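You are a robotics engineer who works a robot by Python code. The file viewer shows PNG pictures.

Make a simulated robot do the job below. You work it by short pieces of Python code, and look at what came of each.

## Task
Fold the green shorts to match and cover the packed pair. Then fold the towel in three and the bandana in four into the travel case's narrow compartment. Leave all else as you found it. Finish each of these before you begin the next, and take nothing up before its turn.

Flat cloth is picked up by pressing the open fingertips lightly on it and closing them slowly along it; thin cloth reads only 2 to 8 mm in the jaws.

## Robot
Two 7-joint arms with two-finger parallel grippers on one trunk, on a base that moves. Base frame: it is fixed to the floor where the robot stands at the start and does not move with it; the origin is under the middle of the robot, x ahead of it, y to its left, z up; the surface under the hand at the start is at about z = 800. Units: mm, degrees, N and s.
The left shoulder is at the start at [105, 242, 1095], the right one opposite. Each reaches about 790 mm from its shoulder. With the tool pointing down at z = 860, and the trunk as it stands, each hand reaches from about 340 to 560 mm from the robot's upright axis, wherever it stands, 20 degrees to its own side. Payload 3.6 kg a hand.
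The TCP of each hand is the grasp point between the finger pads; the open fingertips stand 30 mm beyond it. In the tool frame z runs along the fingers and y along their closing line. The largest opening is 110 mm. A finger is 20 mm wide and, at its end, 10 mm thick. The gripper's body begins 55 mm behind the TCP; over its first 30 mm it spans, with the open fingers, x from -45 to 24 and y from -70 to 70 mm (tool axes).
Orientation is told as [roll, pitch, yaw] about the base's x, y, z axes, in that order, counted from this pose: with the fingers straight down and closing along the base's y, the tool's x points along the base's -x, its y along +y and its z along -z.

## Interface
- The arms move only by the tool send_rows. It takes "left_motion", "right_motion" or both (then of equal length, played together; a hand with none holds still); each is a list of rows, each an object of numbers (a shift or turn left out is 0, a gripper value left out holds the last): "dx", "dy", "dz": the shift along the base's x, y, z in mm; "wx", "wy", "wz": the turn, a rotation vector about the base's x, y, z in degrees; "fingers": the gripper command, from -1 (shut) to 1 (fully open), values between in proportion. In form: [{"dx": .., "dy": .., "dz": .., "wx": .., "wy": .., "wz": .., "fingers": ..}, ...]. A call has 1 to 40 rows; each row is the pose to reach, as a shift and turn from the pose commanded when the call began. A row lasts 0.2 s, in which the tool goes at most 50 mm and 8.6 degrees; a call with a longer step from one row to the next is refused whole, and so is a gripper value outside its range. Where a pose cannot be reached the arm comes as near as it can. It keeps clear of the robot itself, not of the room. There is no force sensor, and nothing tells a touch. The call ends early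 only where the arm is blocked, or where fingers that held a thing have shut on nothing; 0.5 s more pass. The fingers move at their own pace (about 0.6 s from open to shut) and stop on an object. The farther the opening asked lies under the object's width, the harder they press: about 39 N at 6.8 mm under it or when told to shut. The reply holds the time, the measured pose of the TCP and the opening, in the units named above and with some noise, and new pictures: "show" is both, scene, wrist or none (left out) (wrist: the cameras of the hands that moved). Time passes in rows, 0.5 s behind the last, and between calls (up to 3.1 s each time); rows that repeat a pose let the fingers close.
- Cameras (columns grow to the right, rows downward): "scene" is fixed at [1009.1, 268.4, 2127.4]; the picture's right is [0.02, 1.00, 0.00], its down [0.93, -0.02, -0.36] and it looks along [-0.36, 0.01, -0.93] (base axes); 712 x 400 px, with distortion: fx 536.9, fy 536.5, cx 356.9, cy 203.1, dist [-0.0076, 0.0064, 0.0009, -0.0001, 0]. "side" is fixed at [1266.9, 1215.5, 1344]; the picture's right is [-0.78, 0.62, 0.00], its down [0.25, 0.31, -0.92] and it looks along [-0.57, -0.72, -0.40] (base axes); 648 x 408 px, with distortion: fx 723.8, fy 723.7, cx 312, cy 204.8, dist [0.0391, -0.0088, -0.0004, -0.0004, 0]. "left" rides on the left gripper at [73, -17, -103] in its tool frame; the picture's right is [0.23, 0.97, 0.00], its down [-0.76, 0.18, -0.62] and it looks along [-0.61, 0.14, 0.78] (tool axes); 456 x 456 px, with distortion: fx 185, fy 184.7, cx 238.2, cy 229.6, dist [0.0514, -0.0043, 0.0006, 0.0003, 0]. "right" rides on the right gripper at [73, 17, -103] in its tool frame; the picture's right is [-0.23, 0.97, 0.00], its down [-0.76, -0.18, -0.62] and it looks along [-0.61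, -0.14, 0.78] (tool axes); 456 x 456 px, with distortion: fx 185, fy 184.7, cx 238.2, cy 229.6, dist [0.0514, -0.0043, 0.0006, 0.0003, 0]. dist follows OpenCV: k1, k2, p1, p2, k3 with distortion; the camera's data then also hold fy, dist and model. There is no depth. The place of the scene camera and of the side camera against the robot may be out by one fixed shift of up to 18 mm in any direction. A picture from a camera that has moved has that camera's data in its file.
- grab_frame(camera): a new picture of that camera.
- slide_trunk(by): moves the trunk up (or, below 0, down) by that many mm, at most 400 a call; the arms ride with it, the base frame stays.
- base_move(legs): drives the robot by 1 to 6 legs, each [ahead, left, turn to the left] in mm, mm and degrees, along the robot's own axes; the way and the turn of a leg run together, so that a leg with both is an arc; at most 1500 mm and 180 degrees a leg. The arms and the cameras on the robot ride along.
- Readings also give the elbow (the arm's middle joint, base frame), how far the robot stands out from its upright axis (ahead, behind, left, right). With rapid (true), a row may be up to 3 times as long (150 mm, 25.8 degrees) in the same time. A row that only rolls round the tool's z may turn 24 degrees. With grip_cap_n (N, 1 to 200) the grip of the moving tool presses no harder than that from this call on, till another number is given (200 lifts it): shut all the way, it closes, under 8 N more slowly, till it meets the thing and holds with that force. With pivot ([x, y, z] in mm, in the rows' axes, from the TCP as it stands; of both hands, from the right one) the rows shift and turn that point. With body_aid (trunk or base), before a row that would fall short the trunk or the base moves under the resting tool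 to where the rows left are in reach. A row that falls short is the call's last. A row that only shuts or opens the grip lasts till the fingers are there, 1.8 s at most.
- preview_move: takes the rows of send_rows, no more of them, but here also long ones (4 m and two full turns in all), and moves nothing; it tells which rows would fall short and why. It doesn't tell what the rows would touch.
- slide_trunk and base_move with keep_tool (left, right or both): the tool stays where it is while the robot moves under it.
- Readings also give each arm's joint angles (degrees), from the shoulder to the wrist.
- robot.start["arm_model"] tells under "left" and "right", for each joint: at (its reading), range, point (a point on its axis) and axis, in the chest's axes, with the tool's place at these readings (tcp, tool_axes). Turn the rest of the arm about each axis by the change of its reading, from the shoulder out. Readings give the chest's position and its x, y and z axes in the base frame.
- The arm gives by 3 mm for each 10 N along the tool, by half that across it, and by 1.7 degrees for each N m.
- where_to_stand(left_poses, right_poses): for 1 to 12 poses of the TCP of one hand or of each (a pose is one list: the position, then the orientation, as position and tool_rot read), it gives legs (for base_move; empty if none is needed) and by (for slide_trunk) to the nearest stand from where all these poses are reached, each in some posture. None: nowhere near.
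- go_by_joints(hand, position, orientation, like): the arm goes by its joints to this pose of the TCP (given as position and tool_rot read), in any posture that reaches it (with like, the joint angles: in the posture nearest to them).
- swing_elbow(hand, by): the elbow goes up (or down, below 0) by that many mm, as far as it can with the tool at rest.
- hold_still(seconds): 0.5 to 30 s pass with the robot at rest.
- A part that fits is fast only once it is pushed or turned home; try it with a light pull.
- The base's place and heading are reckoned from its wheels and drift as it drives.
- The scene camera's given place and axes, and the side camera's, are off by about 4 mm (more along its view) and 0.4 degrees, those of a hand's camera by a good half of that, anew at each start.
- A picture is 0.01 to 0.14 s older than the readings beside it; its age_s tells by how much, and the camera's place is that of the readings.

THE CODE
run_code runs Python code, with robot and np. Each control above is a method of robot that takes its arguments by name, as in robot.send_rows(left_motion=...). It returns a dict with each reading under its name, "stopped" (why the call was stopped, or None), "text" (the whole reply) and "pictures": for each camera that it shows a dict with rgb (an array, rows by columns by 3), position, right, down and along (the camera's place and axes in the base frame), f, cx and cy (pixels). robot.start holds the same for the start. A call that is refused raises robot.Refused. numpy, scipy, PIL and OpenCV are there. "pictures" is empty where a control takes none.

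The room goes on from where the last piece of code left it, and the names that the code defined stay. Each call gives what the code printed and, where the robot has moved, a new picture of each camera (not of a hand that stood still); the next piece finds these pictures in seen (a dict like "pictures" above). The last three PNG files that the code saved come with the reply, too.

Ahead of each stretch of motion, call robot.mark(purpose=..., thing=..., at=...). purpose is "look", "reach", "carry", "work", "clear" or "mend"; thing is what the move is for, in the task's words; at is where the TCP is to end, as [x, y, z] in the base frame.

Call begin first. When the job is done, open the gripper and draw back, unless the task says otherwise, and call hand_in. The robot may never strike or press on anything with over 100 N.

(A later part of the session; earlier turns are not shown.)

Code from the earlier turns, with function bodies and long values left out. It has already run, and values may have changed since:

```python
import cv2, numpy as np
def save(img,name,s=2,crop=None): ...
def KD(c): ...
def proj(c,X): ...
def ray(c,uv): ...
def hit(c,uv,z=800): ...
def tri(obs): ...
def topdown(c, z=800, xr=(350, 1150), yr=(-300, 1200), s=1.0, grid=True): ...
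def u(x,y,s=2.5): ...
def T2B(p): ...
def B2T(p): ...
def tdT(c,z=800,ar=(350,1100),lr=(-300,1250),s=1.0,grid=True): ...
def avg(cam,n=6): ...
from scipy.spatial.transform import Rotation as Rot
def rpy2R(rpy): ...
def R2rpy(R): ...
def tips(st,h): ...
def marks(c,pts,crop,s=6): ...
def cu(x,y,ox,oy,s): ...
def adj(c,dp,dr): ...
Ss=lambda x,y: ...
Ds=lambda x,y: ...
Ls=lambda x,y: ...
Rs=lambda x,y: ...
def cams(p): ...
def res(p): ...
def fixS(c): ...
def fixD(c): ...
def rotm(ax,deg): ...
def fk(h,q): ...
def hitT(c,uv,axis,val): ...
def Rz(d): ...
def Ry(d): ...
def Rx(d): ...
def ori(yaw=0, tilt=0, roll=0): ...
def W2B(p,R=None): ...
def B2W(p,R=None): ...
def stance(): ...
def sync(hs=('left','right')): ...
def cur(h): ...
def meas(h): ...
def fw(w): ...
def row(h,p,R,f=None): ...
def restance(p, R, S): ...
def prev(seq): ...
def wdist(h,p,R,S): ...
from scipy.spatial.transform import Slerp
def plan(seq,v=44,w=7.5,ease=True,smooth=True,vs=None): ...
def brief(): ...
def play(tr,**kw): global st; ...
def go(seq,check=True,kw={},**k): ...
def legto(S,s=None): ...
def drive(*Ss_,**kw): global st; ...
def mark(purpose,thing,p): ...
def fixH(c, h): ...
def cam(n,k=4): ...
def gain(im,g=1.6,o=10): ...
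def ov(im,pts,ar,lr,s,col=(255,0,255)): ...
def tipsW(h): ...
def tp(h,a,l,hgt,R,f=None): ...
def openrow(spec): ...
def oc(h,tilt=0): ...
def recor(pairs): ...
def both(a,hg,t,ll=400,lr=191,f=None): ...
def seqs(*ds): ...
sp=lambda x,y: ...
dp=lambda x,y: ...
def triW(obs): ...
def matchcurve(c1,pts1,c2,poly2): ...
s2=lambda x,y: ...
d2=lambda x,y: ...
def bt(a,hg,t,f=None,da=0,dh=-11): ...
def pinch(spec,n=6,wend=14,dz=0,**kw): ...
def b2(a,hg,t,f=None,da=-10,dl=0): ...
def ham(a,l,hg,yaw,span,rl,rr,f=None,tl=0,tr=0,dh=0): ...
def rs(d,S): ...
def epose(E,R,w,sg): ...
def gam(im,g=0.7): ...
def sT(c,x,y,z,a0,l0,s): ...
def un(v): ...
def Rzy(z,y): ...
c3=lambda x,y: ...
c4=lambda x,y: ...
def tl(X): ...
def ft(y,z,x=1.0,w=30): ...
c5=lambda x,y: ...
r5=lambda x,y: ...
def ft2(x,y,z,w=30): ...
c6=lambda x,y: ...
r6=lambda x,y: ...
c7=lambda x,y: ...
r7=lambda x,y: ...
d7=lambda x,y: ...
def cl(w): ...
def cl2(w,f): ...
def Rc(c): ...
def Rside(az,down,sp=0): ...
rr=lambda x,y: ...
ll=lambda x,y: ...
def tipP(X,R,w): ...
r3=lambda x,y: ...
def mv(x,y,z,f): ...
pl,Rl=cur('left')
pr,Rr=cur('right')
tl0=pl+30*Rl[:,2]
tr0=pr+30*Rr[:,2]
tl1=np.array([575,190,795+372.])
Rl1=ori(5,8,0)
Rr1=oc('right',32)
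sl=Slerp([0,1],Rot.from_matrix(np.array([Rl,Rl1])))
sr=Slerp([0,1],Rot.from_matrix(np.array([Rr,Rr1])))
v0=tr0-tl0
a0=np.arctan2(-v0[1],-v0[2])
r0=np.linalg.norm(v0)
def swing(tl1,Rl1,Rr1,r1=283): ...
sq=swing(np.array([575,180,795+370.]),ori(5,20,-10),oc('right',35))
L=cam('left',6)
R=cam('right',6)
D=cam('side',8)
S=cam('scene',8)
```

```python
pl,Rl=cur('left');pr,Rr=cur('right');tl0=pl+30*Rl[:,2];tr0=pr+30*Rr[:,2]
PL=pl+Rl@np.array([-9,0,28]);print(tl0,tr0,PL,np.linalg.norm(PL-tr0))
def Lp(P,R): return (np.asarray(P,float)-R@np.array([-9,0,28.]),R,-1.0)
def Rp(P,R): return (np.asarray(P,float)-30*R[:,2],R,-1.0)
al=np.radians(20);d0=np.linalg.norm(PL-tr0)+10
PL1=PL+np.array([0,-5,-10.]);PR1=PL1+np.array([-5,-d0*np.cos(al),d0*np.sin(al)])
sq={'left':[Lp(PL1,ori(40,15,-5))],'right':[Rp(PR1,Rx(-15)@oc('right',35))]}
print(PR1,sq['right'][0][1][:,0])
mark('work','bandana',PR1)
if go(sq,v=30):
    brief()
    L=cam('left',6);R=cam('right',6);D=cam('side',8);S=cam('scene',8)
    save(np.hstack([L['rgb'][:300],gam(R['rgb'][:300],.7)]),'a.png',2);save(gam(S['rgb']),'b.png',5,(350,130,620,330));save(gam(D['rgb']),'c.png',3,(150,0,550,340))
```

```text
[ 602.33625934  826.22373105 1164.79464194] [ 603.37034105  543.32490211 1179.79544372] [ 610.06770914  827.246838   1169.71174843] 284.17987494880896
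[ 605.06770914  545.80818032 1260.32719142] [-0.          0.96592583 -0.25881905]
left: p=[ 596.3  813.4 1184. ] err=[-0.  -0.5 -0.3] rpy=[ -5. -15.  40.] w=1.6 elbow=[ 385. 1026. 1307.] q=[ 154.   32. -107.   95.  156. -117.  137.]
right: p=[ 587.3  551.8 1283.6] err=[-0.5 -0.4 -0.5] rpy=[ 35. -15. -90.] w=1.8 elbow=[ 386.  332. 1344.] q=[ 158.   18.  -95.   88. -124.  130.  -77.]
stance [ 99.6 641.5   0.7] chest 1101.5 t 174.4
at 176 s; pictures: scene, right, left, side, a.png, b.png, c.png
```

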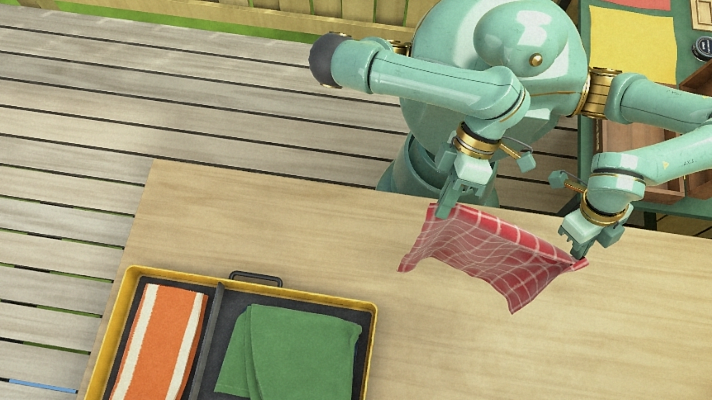

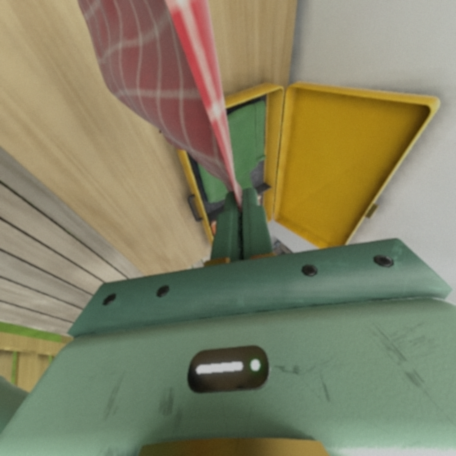

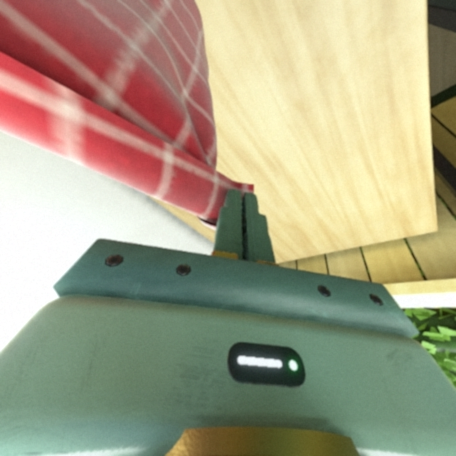

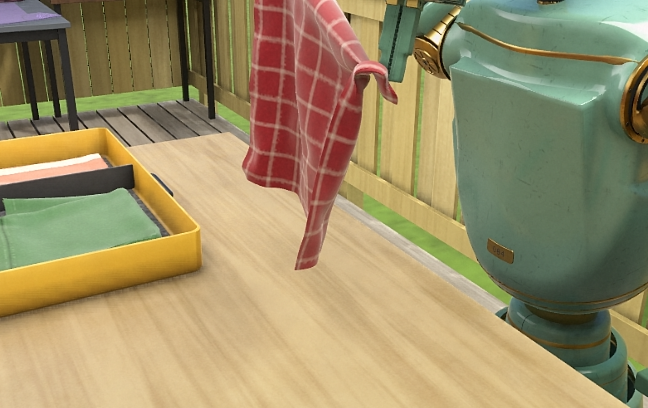

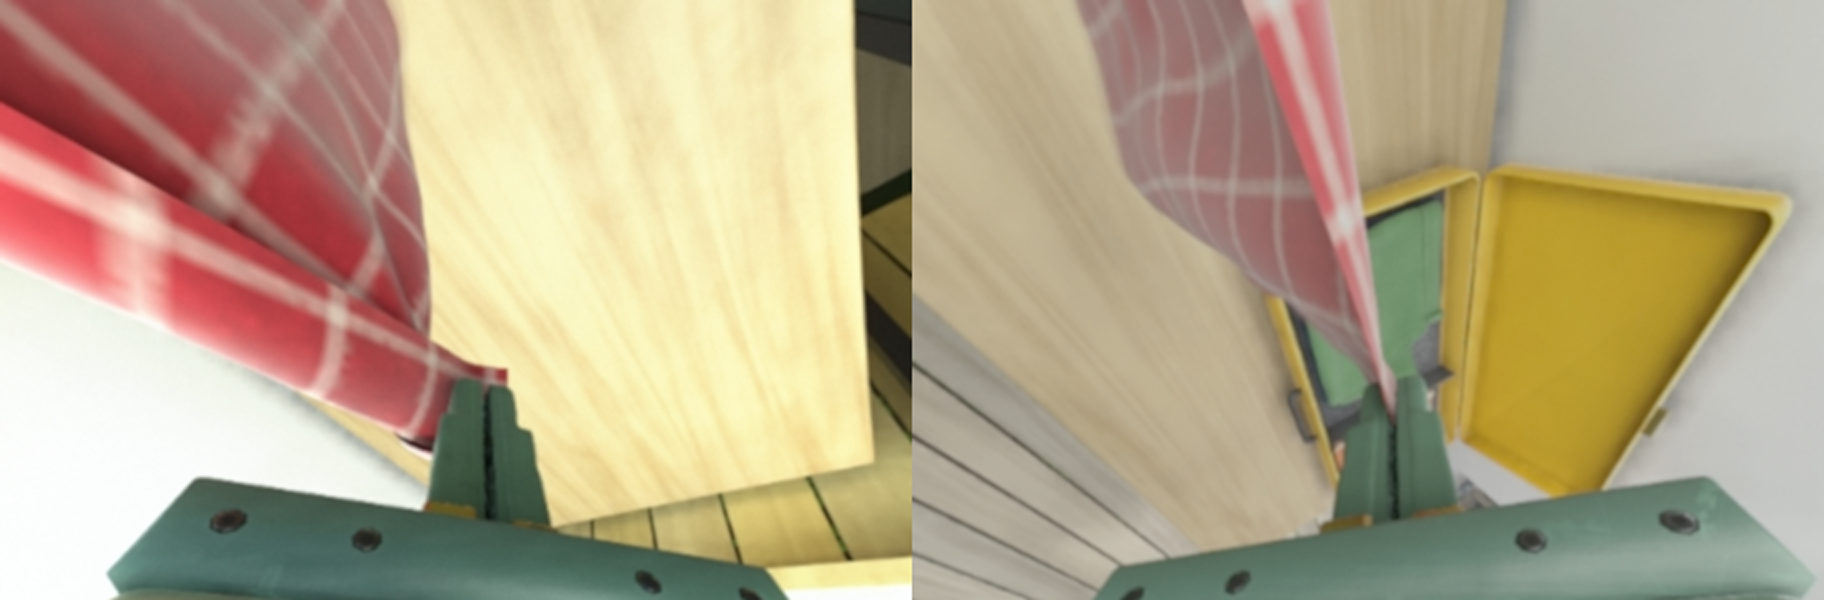

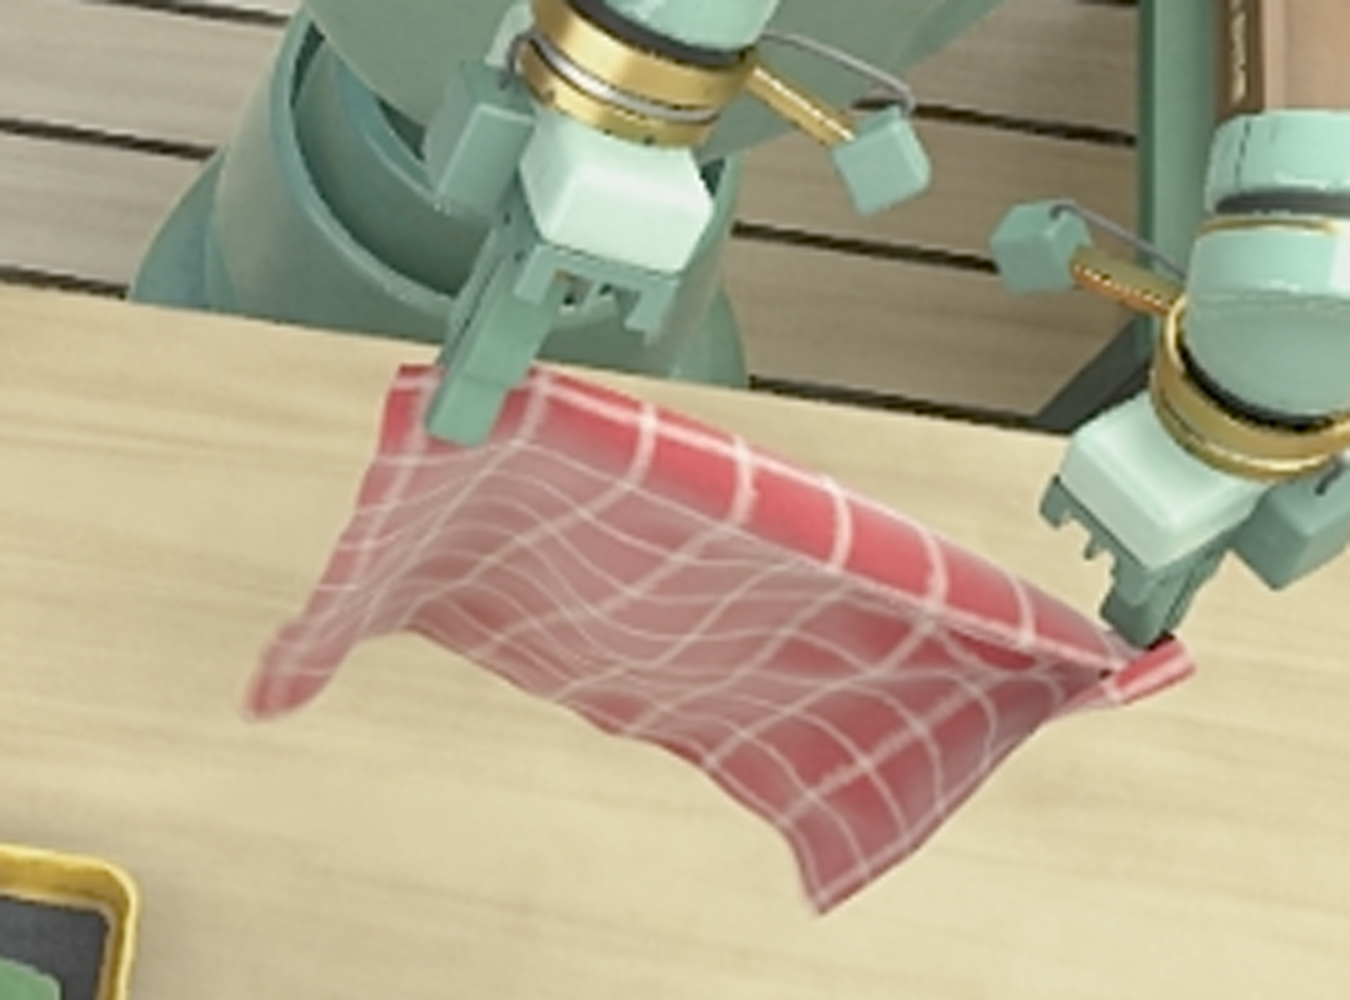

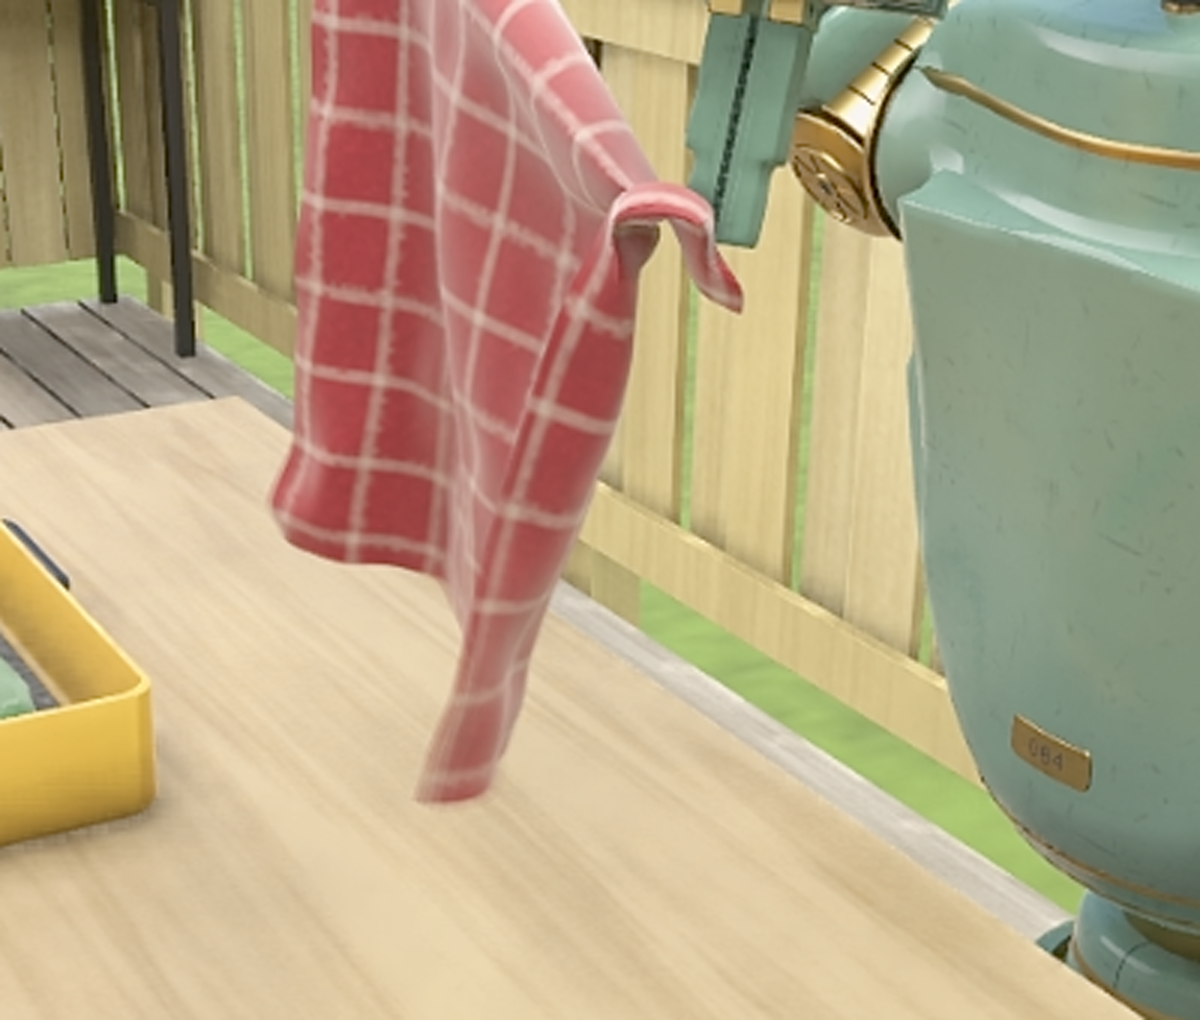

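```python
D=cam('side',4);S=cam('scene',4)
save(gam(S['rgb']),'b.png',5,(350,130,620,330));save(gam(D['rgb']),'c.png',3,(150,0,550,340))
print(triW([(S,cu(820,912,350,130,5)),(D,cu(418,800,150,0,3))]),triW([(S,cu(248,705,350,130,5)),(D,cu(272,505,150,0,3))]))
```

```text
(array([697.2, 760.7, 941.3]), [6.0, 6.0]) (array([648.6, 503. , 969.4]), [3.6, 3.6])
at 177 s; pictures: b.png, c.png
```

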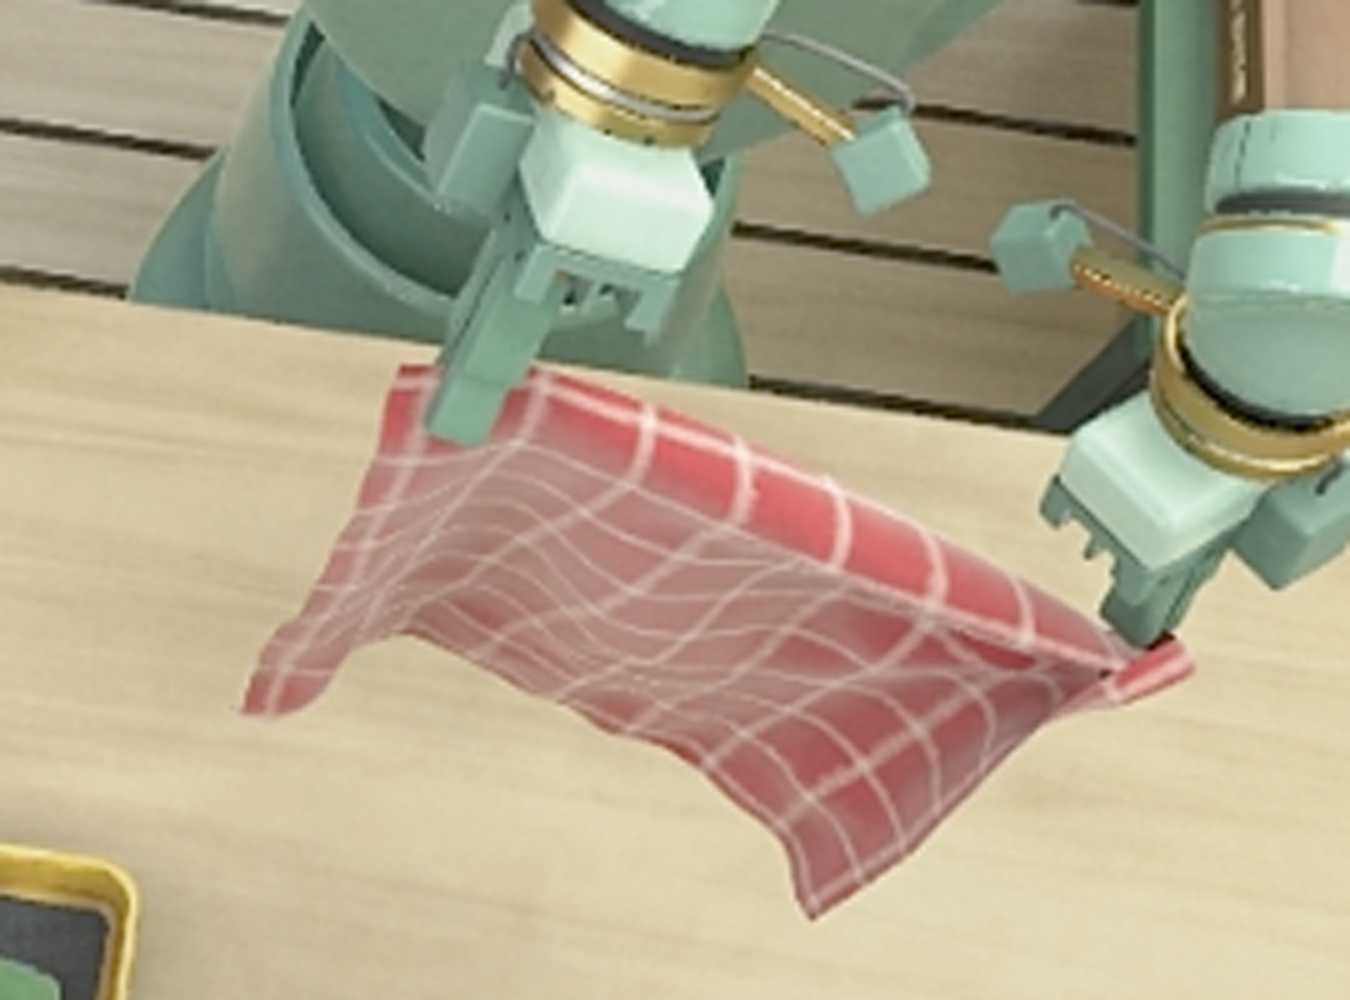

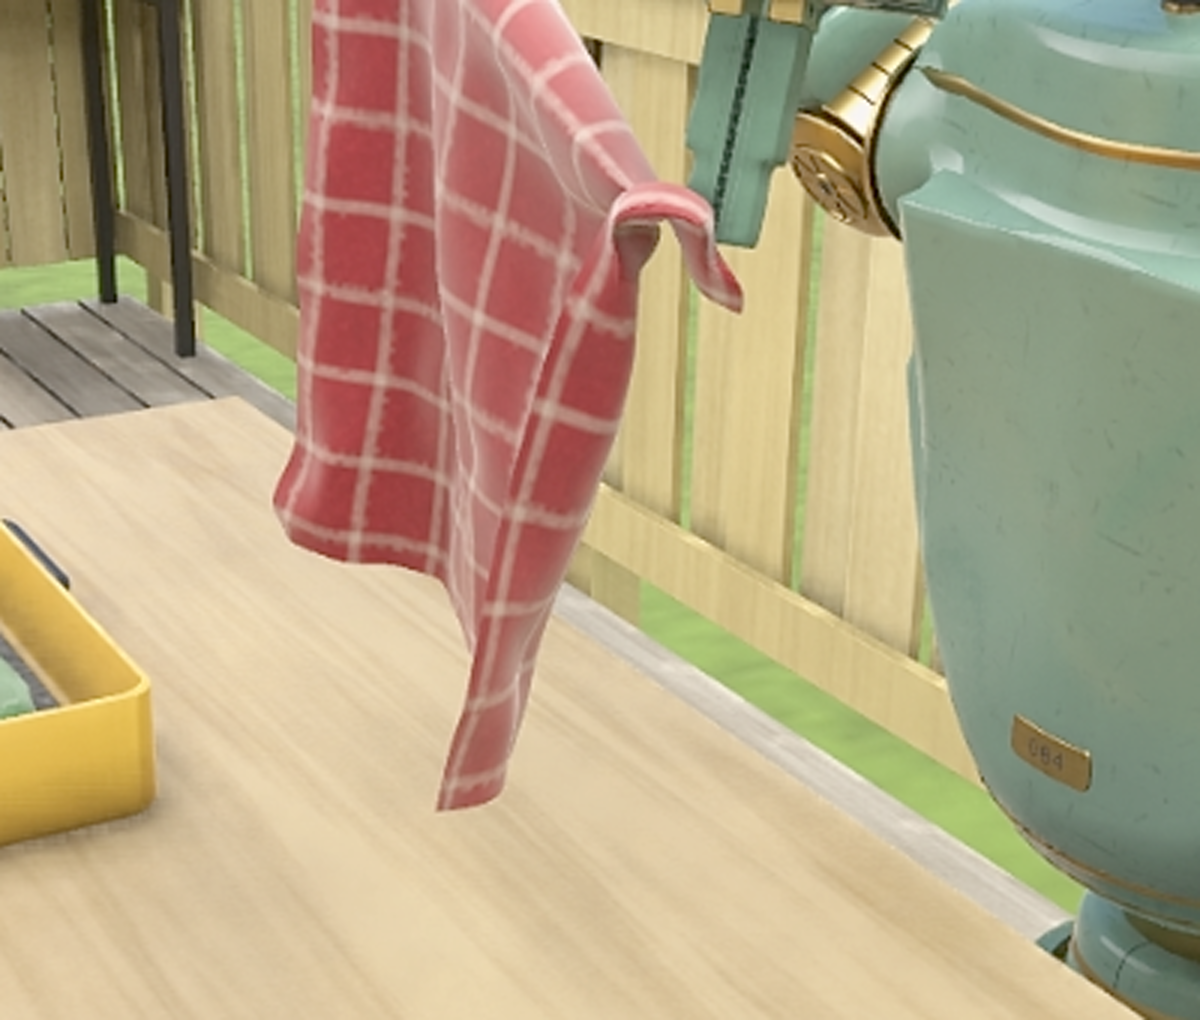

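```python
mark('work','bandana',np.array([640,700,1000.]))
sq={'left':[Lp([700,880,1120],ori(40,20,-5)),Lp([750,900,1045],ori(38,22,-5)),Lp([742,868,1020],ori(35,20,-5)),Lp([708,847,995],ori(30,16,-5)),Lp([660,843,962],ori(22,10,-5))],
    'right':[Rp([690,603,1220],Rx(-15)@oc('right',38)),Rp([735,623,1145],Rx(-15)@oc('right',42)),Rp([726,586,1105],Rx(-12)@oc('right',42)),Rp([688,559,1056],Rx(-8)@oc('right',40)),Rp([638,550,1003],Rx(-4)@oc('right',38))]}
if go(sq,v=30,vs=[34,26,20,22,24]):
    brief()
    D=cam('side',4);S=cam('scene',4)
    save(gam(S['rgb']),'b.png',5,(350,180,620,380));save(gam(D['rgb']),'c.png',3,(100,70,500,408))
```

```text
left: p=[646.1 840.1 987.9] err=[-0.3 -0.  -0. ] rpy=[ -5. -10.  22.] w=1.6 elbow=[ 436. 1075. 1176.] q=[ 124.   42. -102.  104.  126.  -98.  111.]
right: p=[ 619.2  551.1 1026.1] err=[-0.4 -0.5 -0.5] rpy=[ 38.  -4. -90.] w=1.8 elbow=[ 476.  273. 1190.] q=[ 124.   30.  -95.  121. -145.  109.  -35.]
stance [ 99.6 641.5   0.7] chest 1099.5 t 180.9
at 181 s; pictures: scene, right, left, side, b.png, c.png
```

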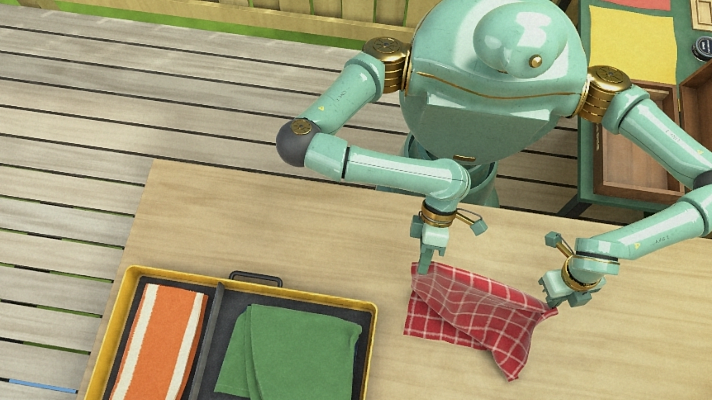

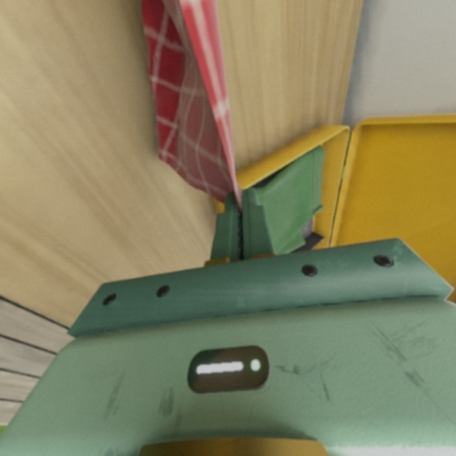

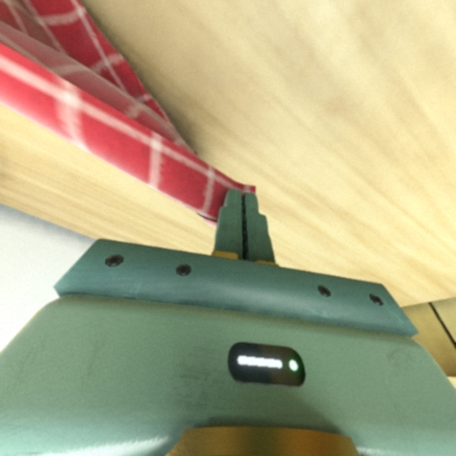

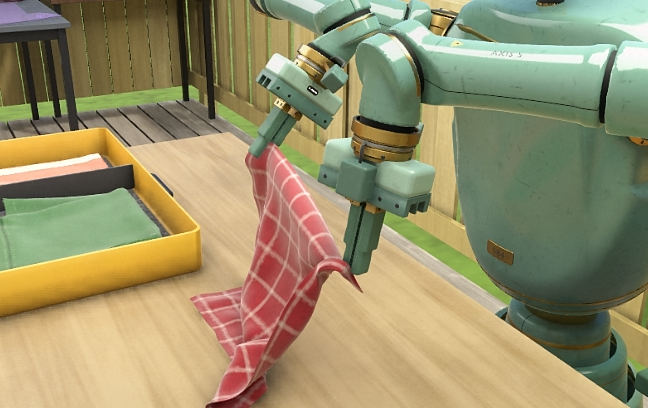

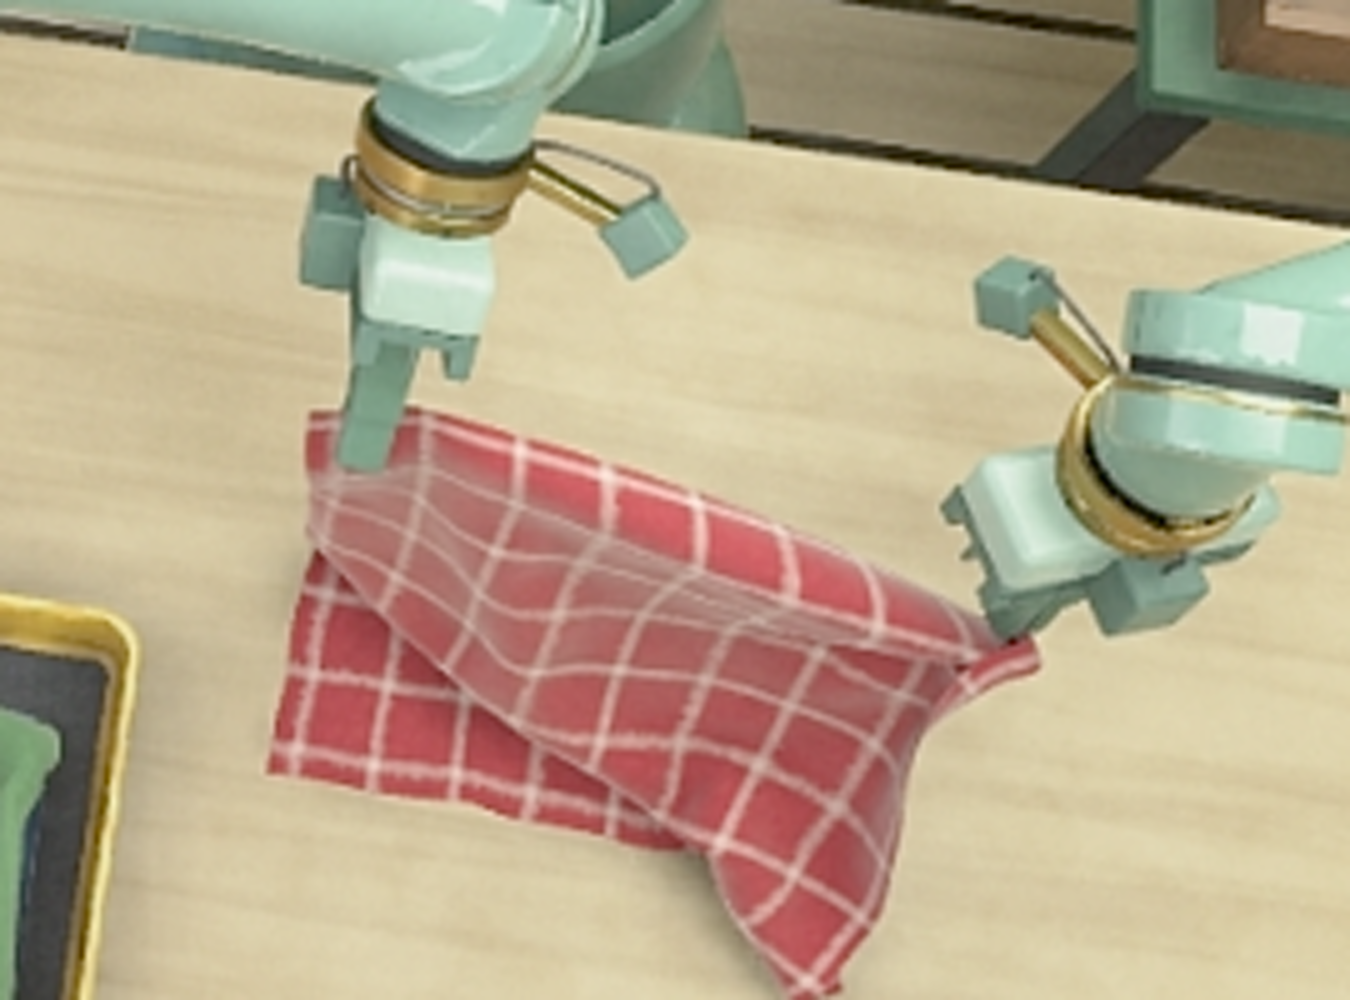

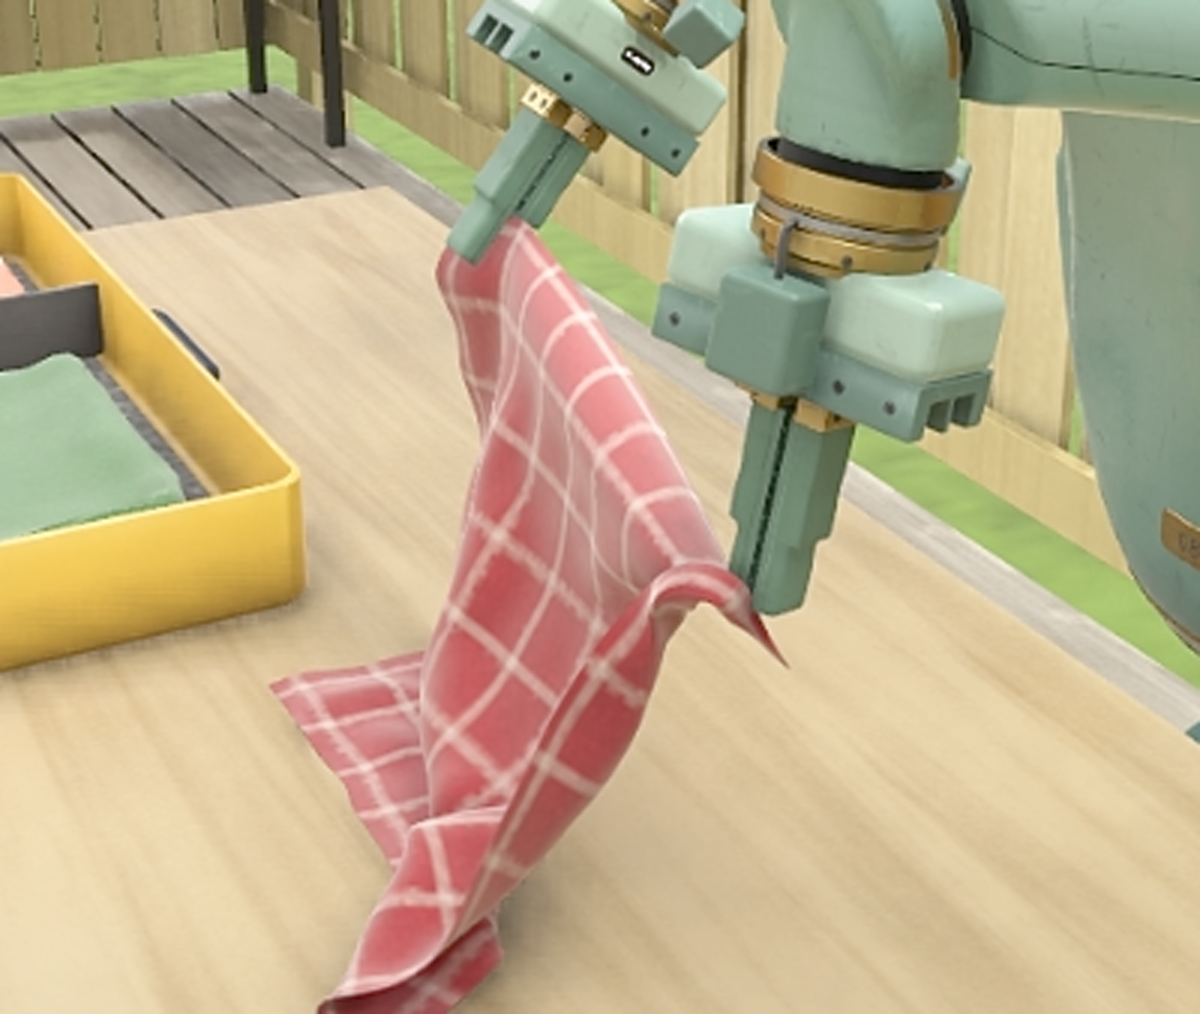

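```python
D=cam('side',8);S=cam('scene',10)
save(gam(S['rgb']),'b.png',8,(440,290,570,395));save(gam(D['rgb']),'c.png',7,(170,250,340,408))
save(gam(tdT(S,800,(560,900),(480,920),2.5)),'a.png',1)
```

```text
at 182 s; pictures: b.png, c.png, a.png
```

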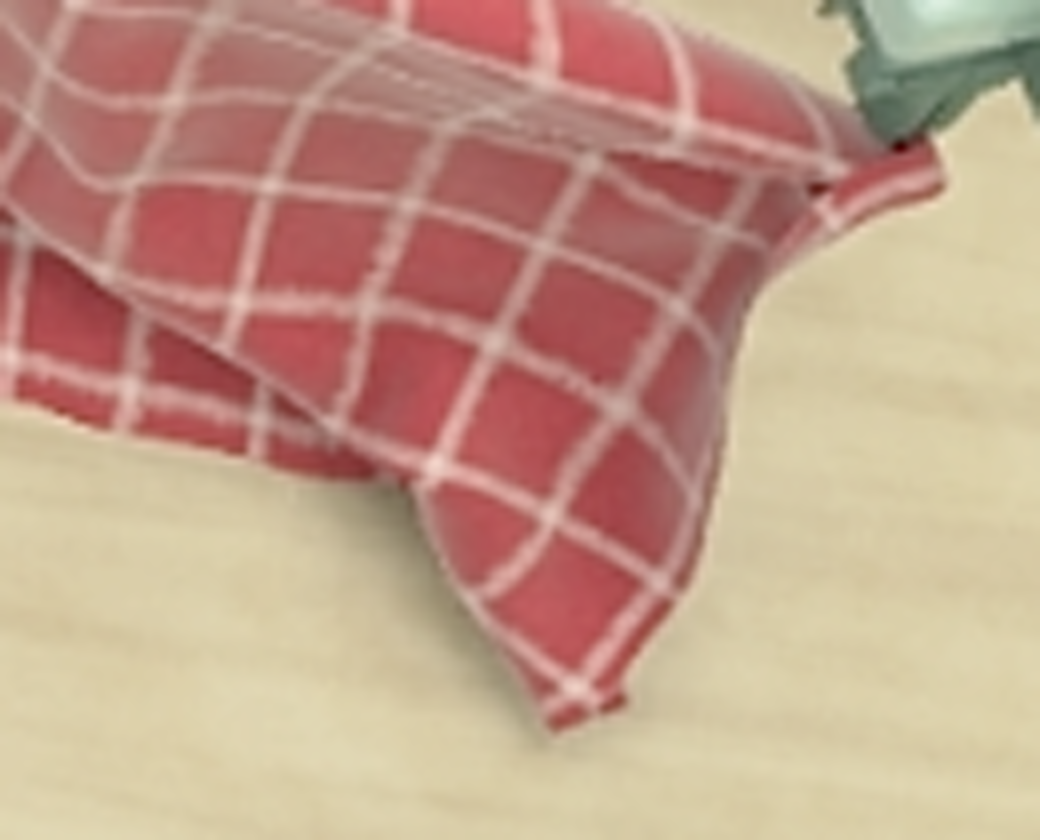

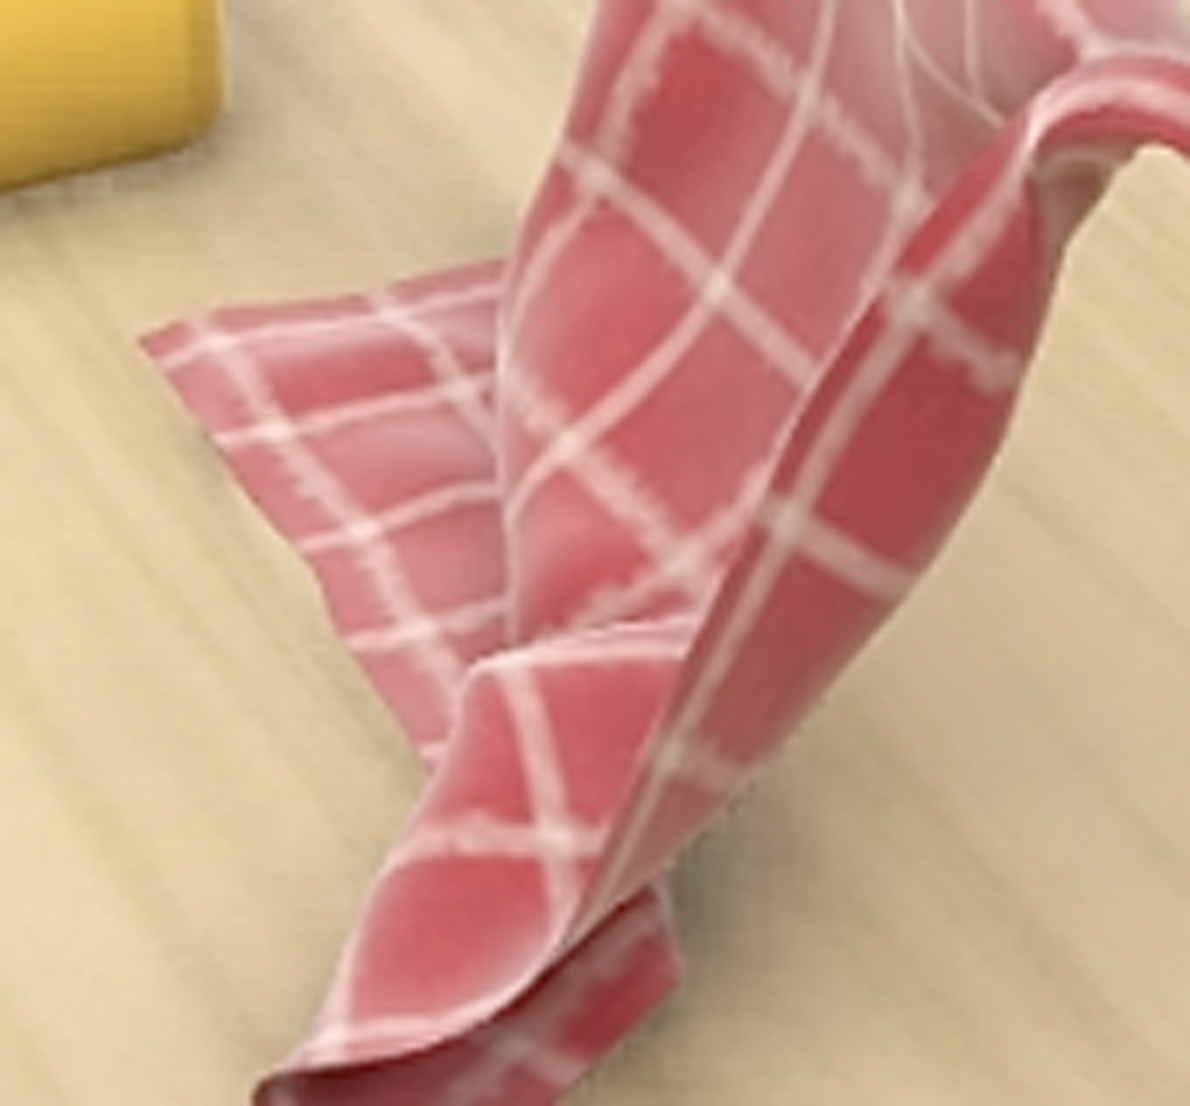

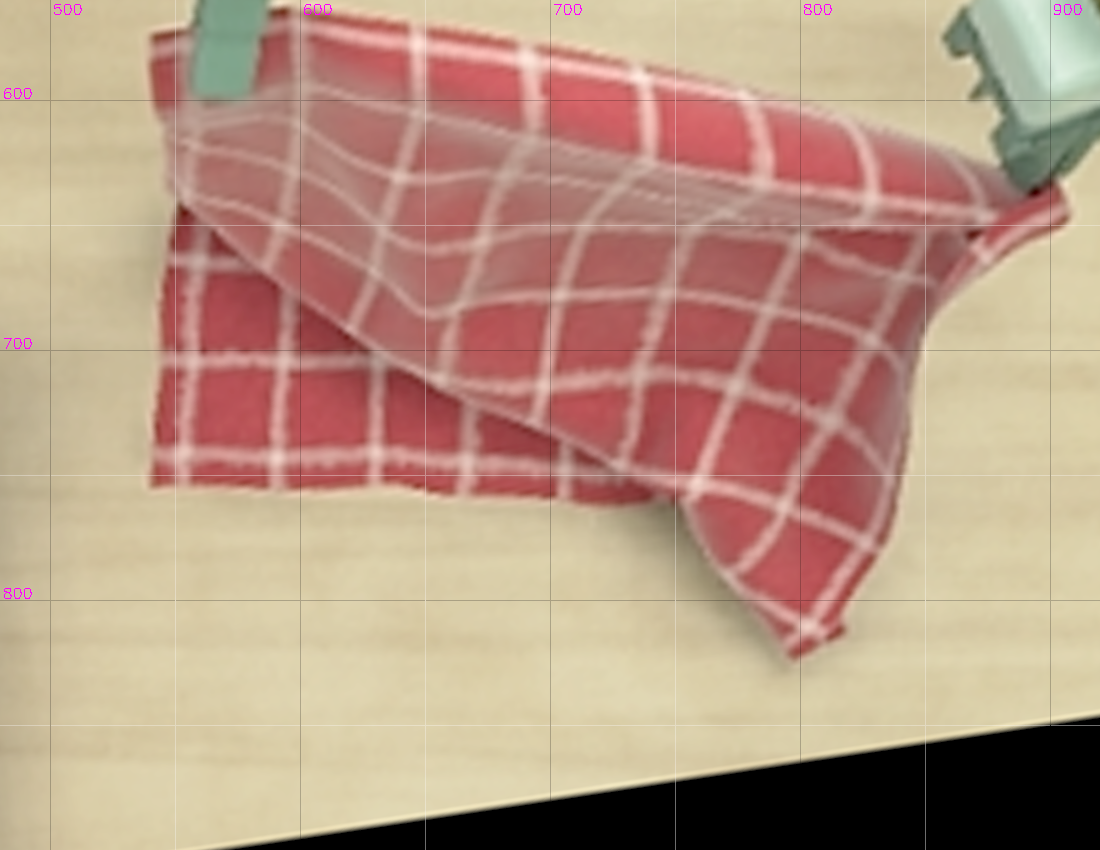

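```python
mark('mend','bandana',np.array([790,720,1110.]))
sq={'left':[Lp([675,846,1040],ori(32,16,-5)),Lp([740,856,1075],ori(38,22,-5)),Lp([805,868,1070],ori(38,28,-5))],
    'right':[Rp([655,555,1090],Rx(-8)@oc('right',40)),Rp([725,568,1140],Rx(-11)@oc('right',42)),Rp([790,580,1135],Rx(-11)@oc('right',45))]}
if go(sq,v=26,vs=[30,26,20]):
    brief()
    D=cam('side',4);S=cam('scene',4);L=cam('left',3);R=cam('right',3)
    save(gam(S['rgb']),'b.png',5,(350,230,620,400));save(gam(D['rgb']),'c.png',3,(0,40,400,408));save(np.hstack([L['rgb'][:300],gam(R['rgb'][:300],.7)]),'a.png',2)
```

```text
left: p=[ 786.3  856.2 1090.5] err=[-0.6 -0.8  0.1] rpy=[ -5. -28.  38.] w=1.6 elbow=[ 472.  983. 1217.] q=[ 128.   23. -104.   66.  118. -103.  110.]
right: p=[ 768.6  584.6 1156.1] err=[-0.2  0.6  0.3] rpy=[ 45. -11. -90.] w=1.8 elbow=[ 484.  367. 1237.] q=[ 130.   12.  -95.   75. -141.  102.  -63.]
stance [ 99.6 641.5   0.7] chest 1102.4 t 184.8
at 185 s; pictures: scene, right, left, side, b.png, c.png, a.png
```

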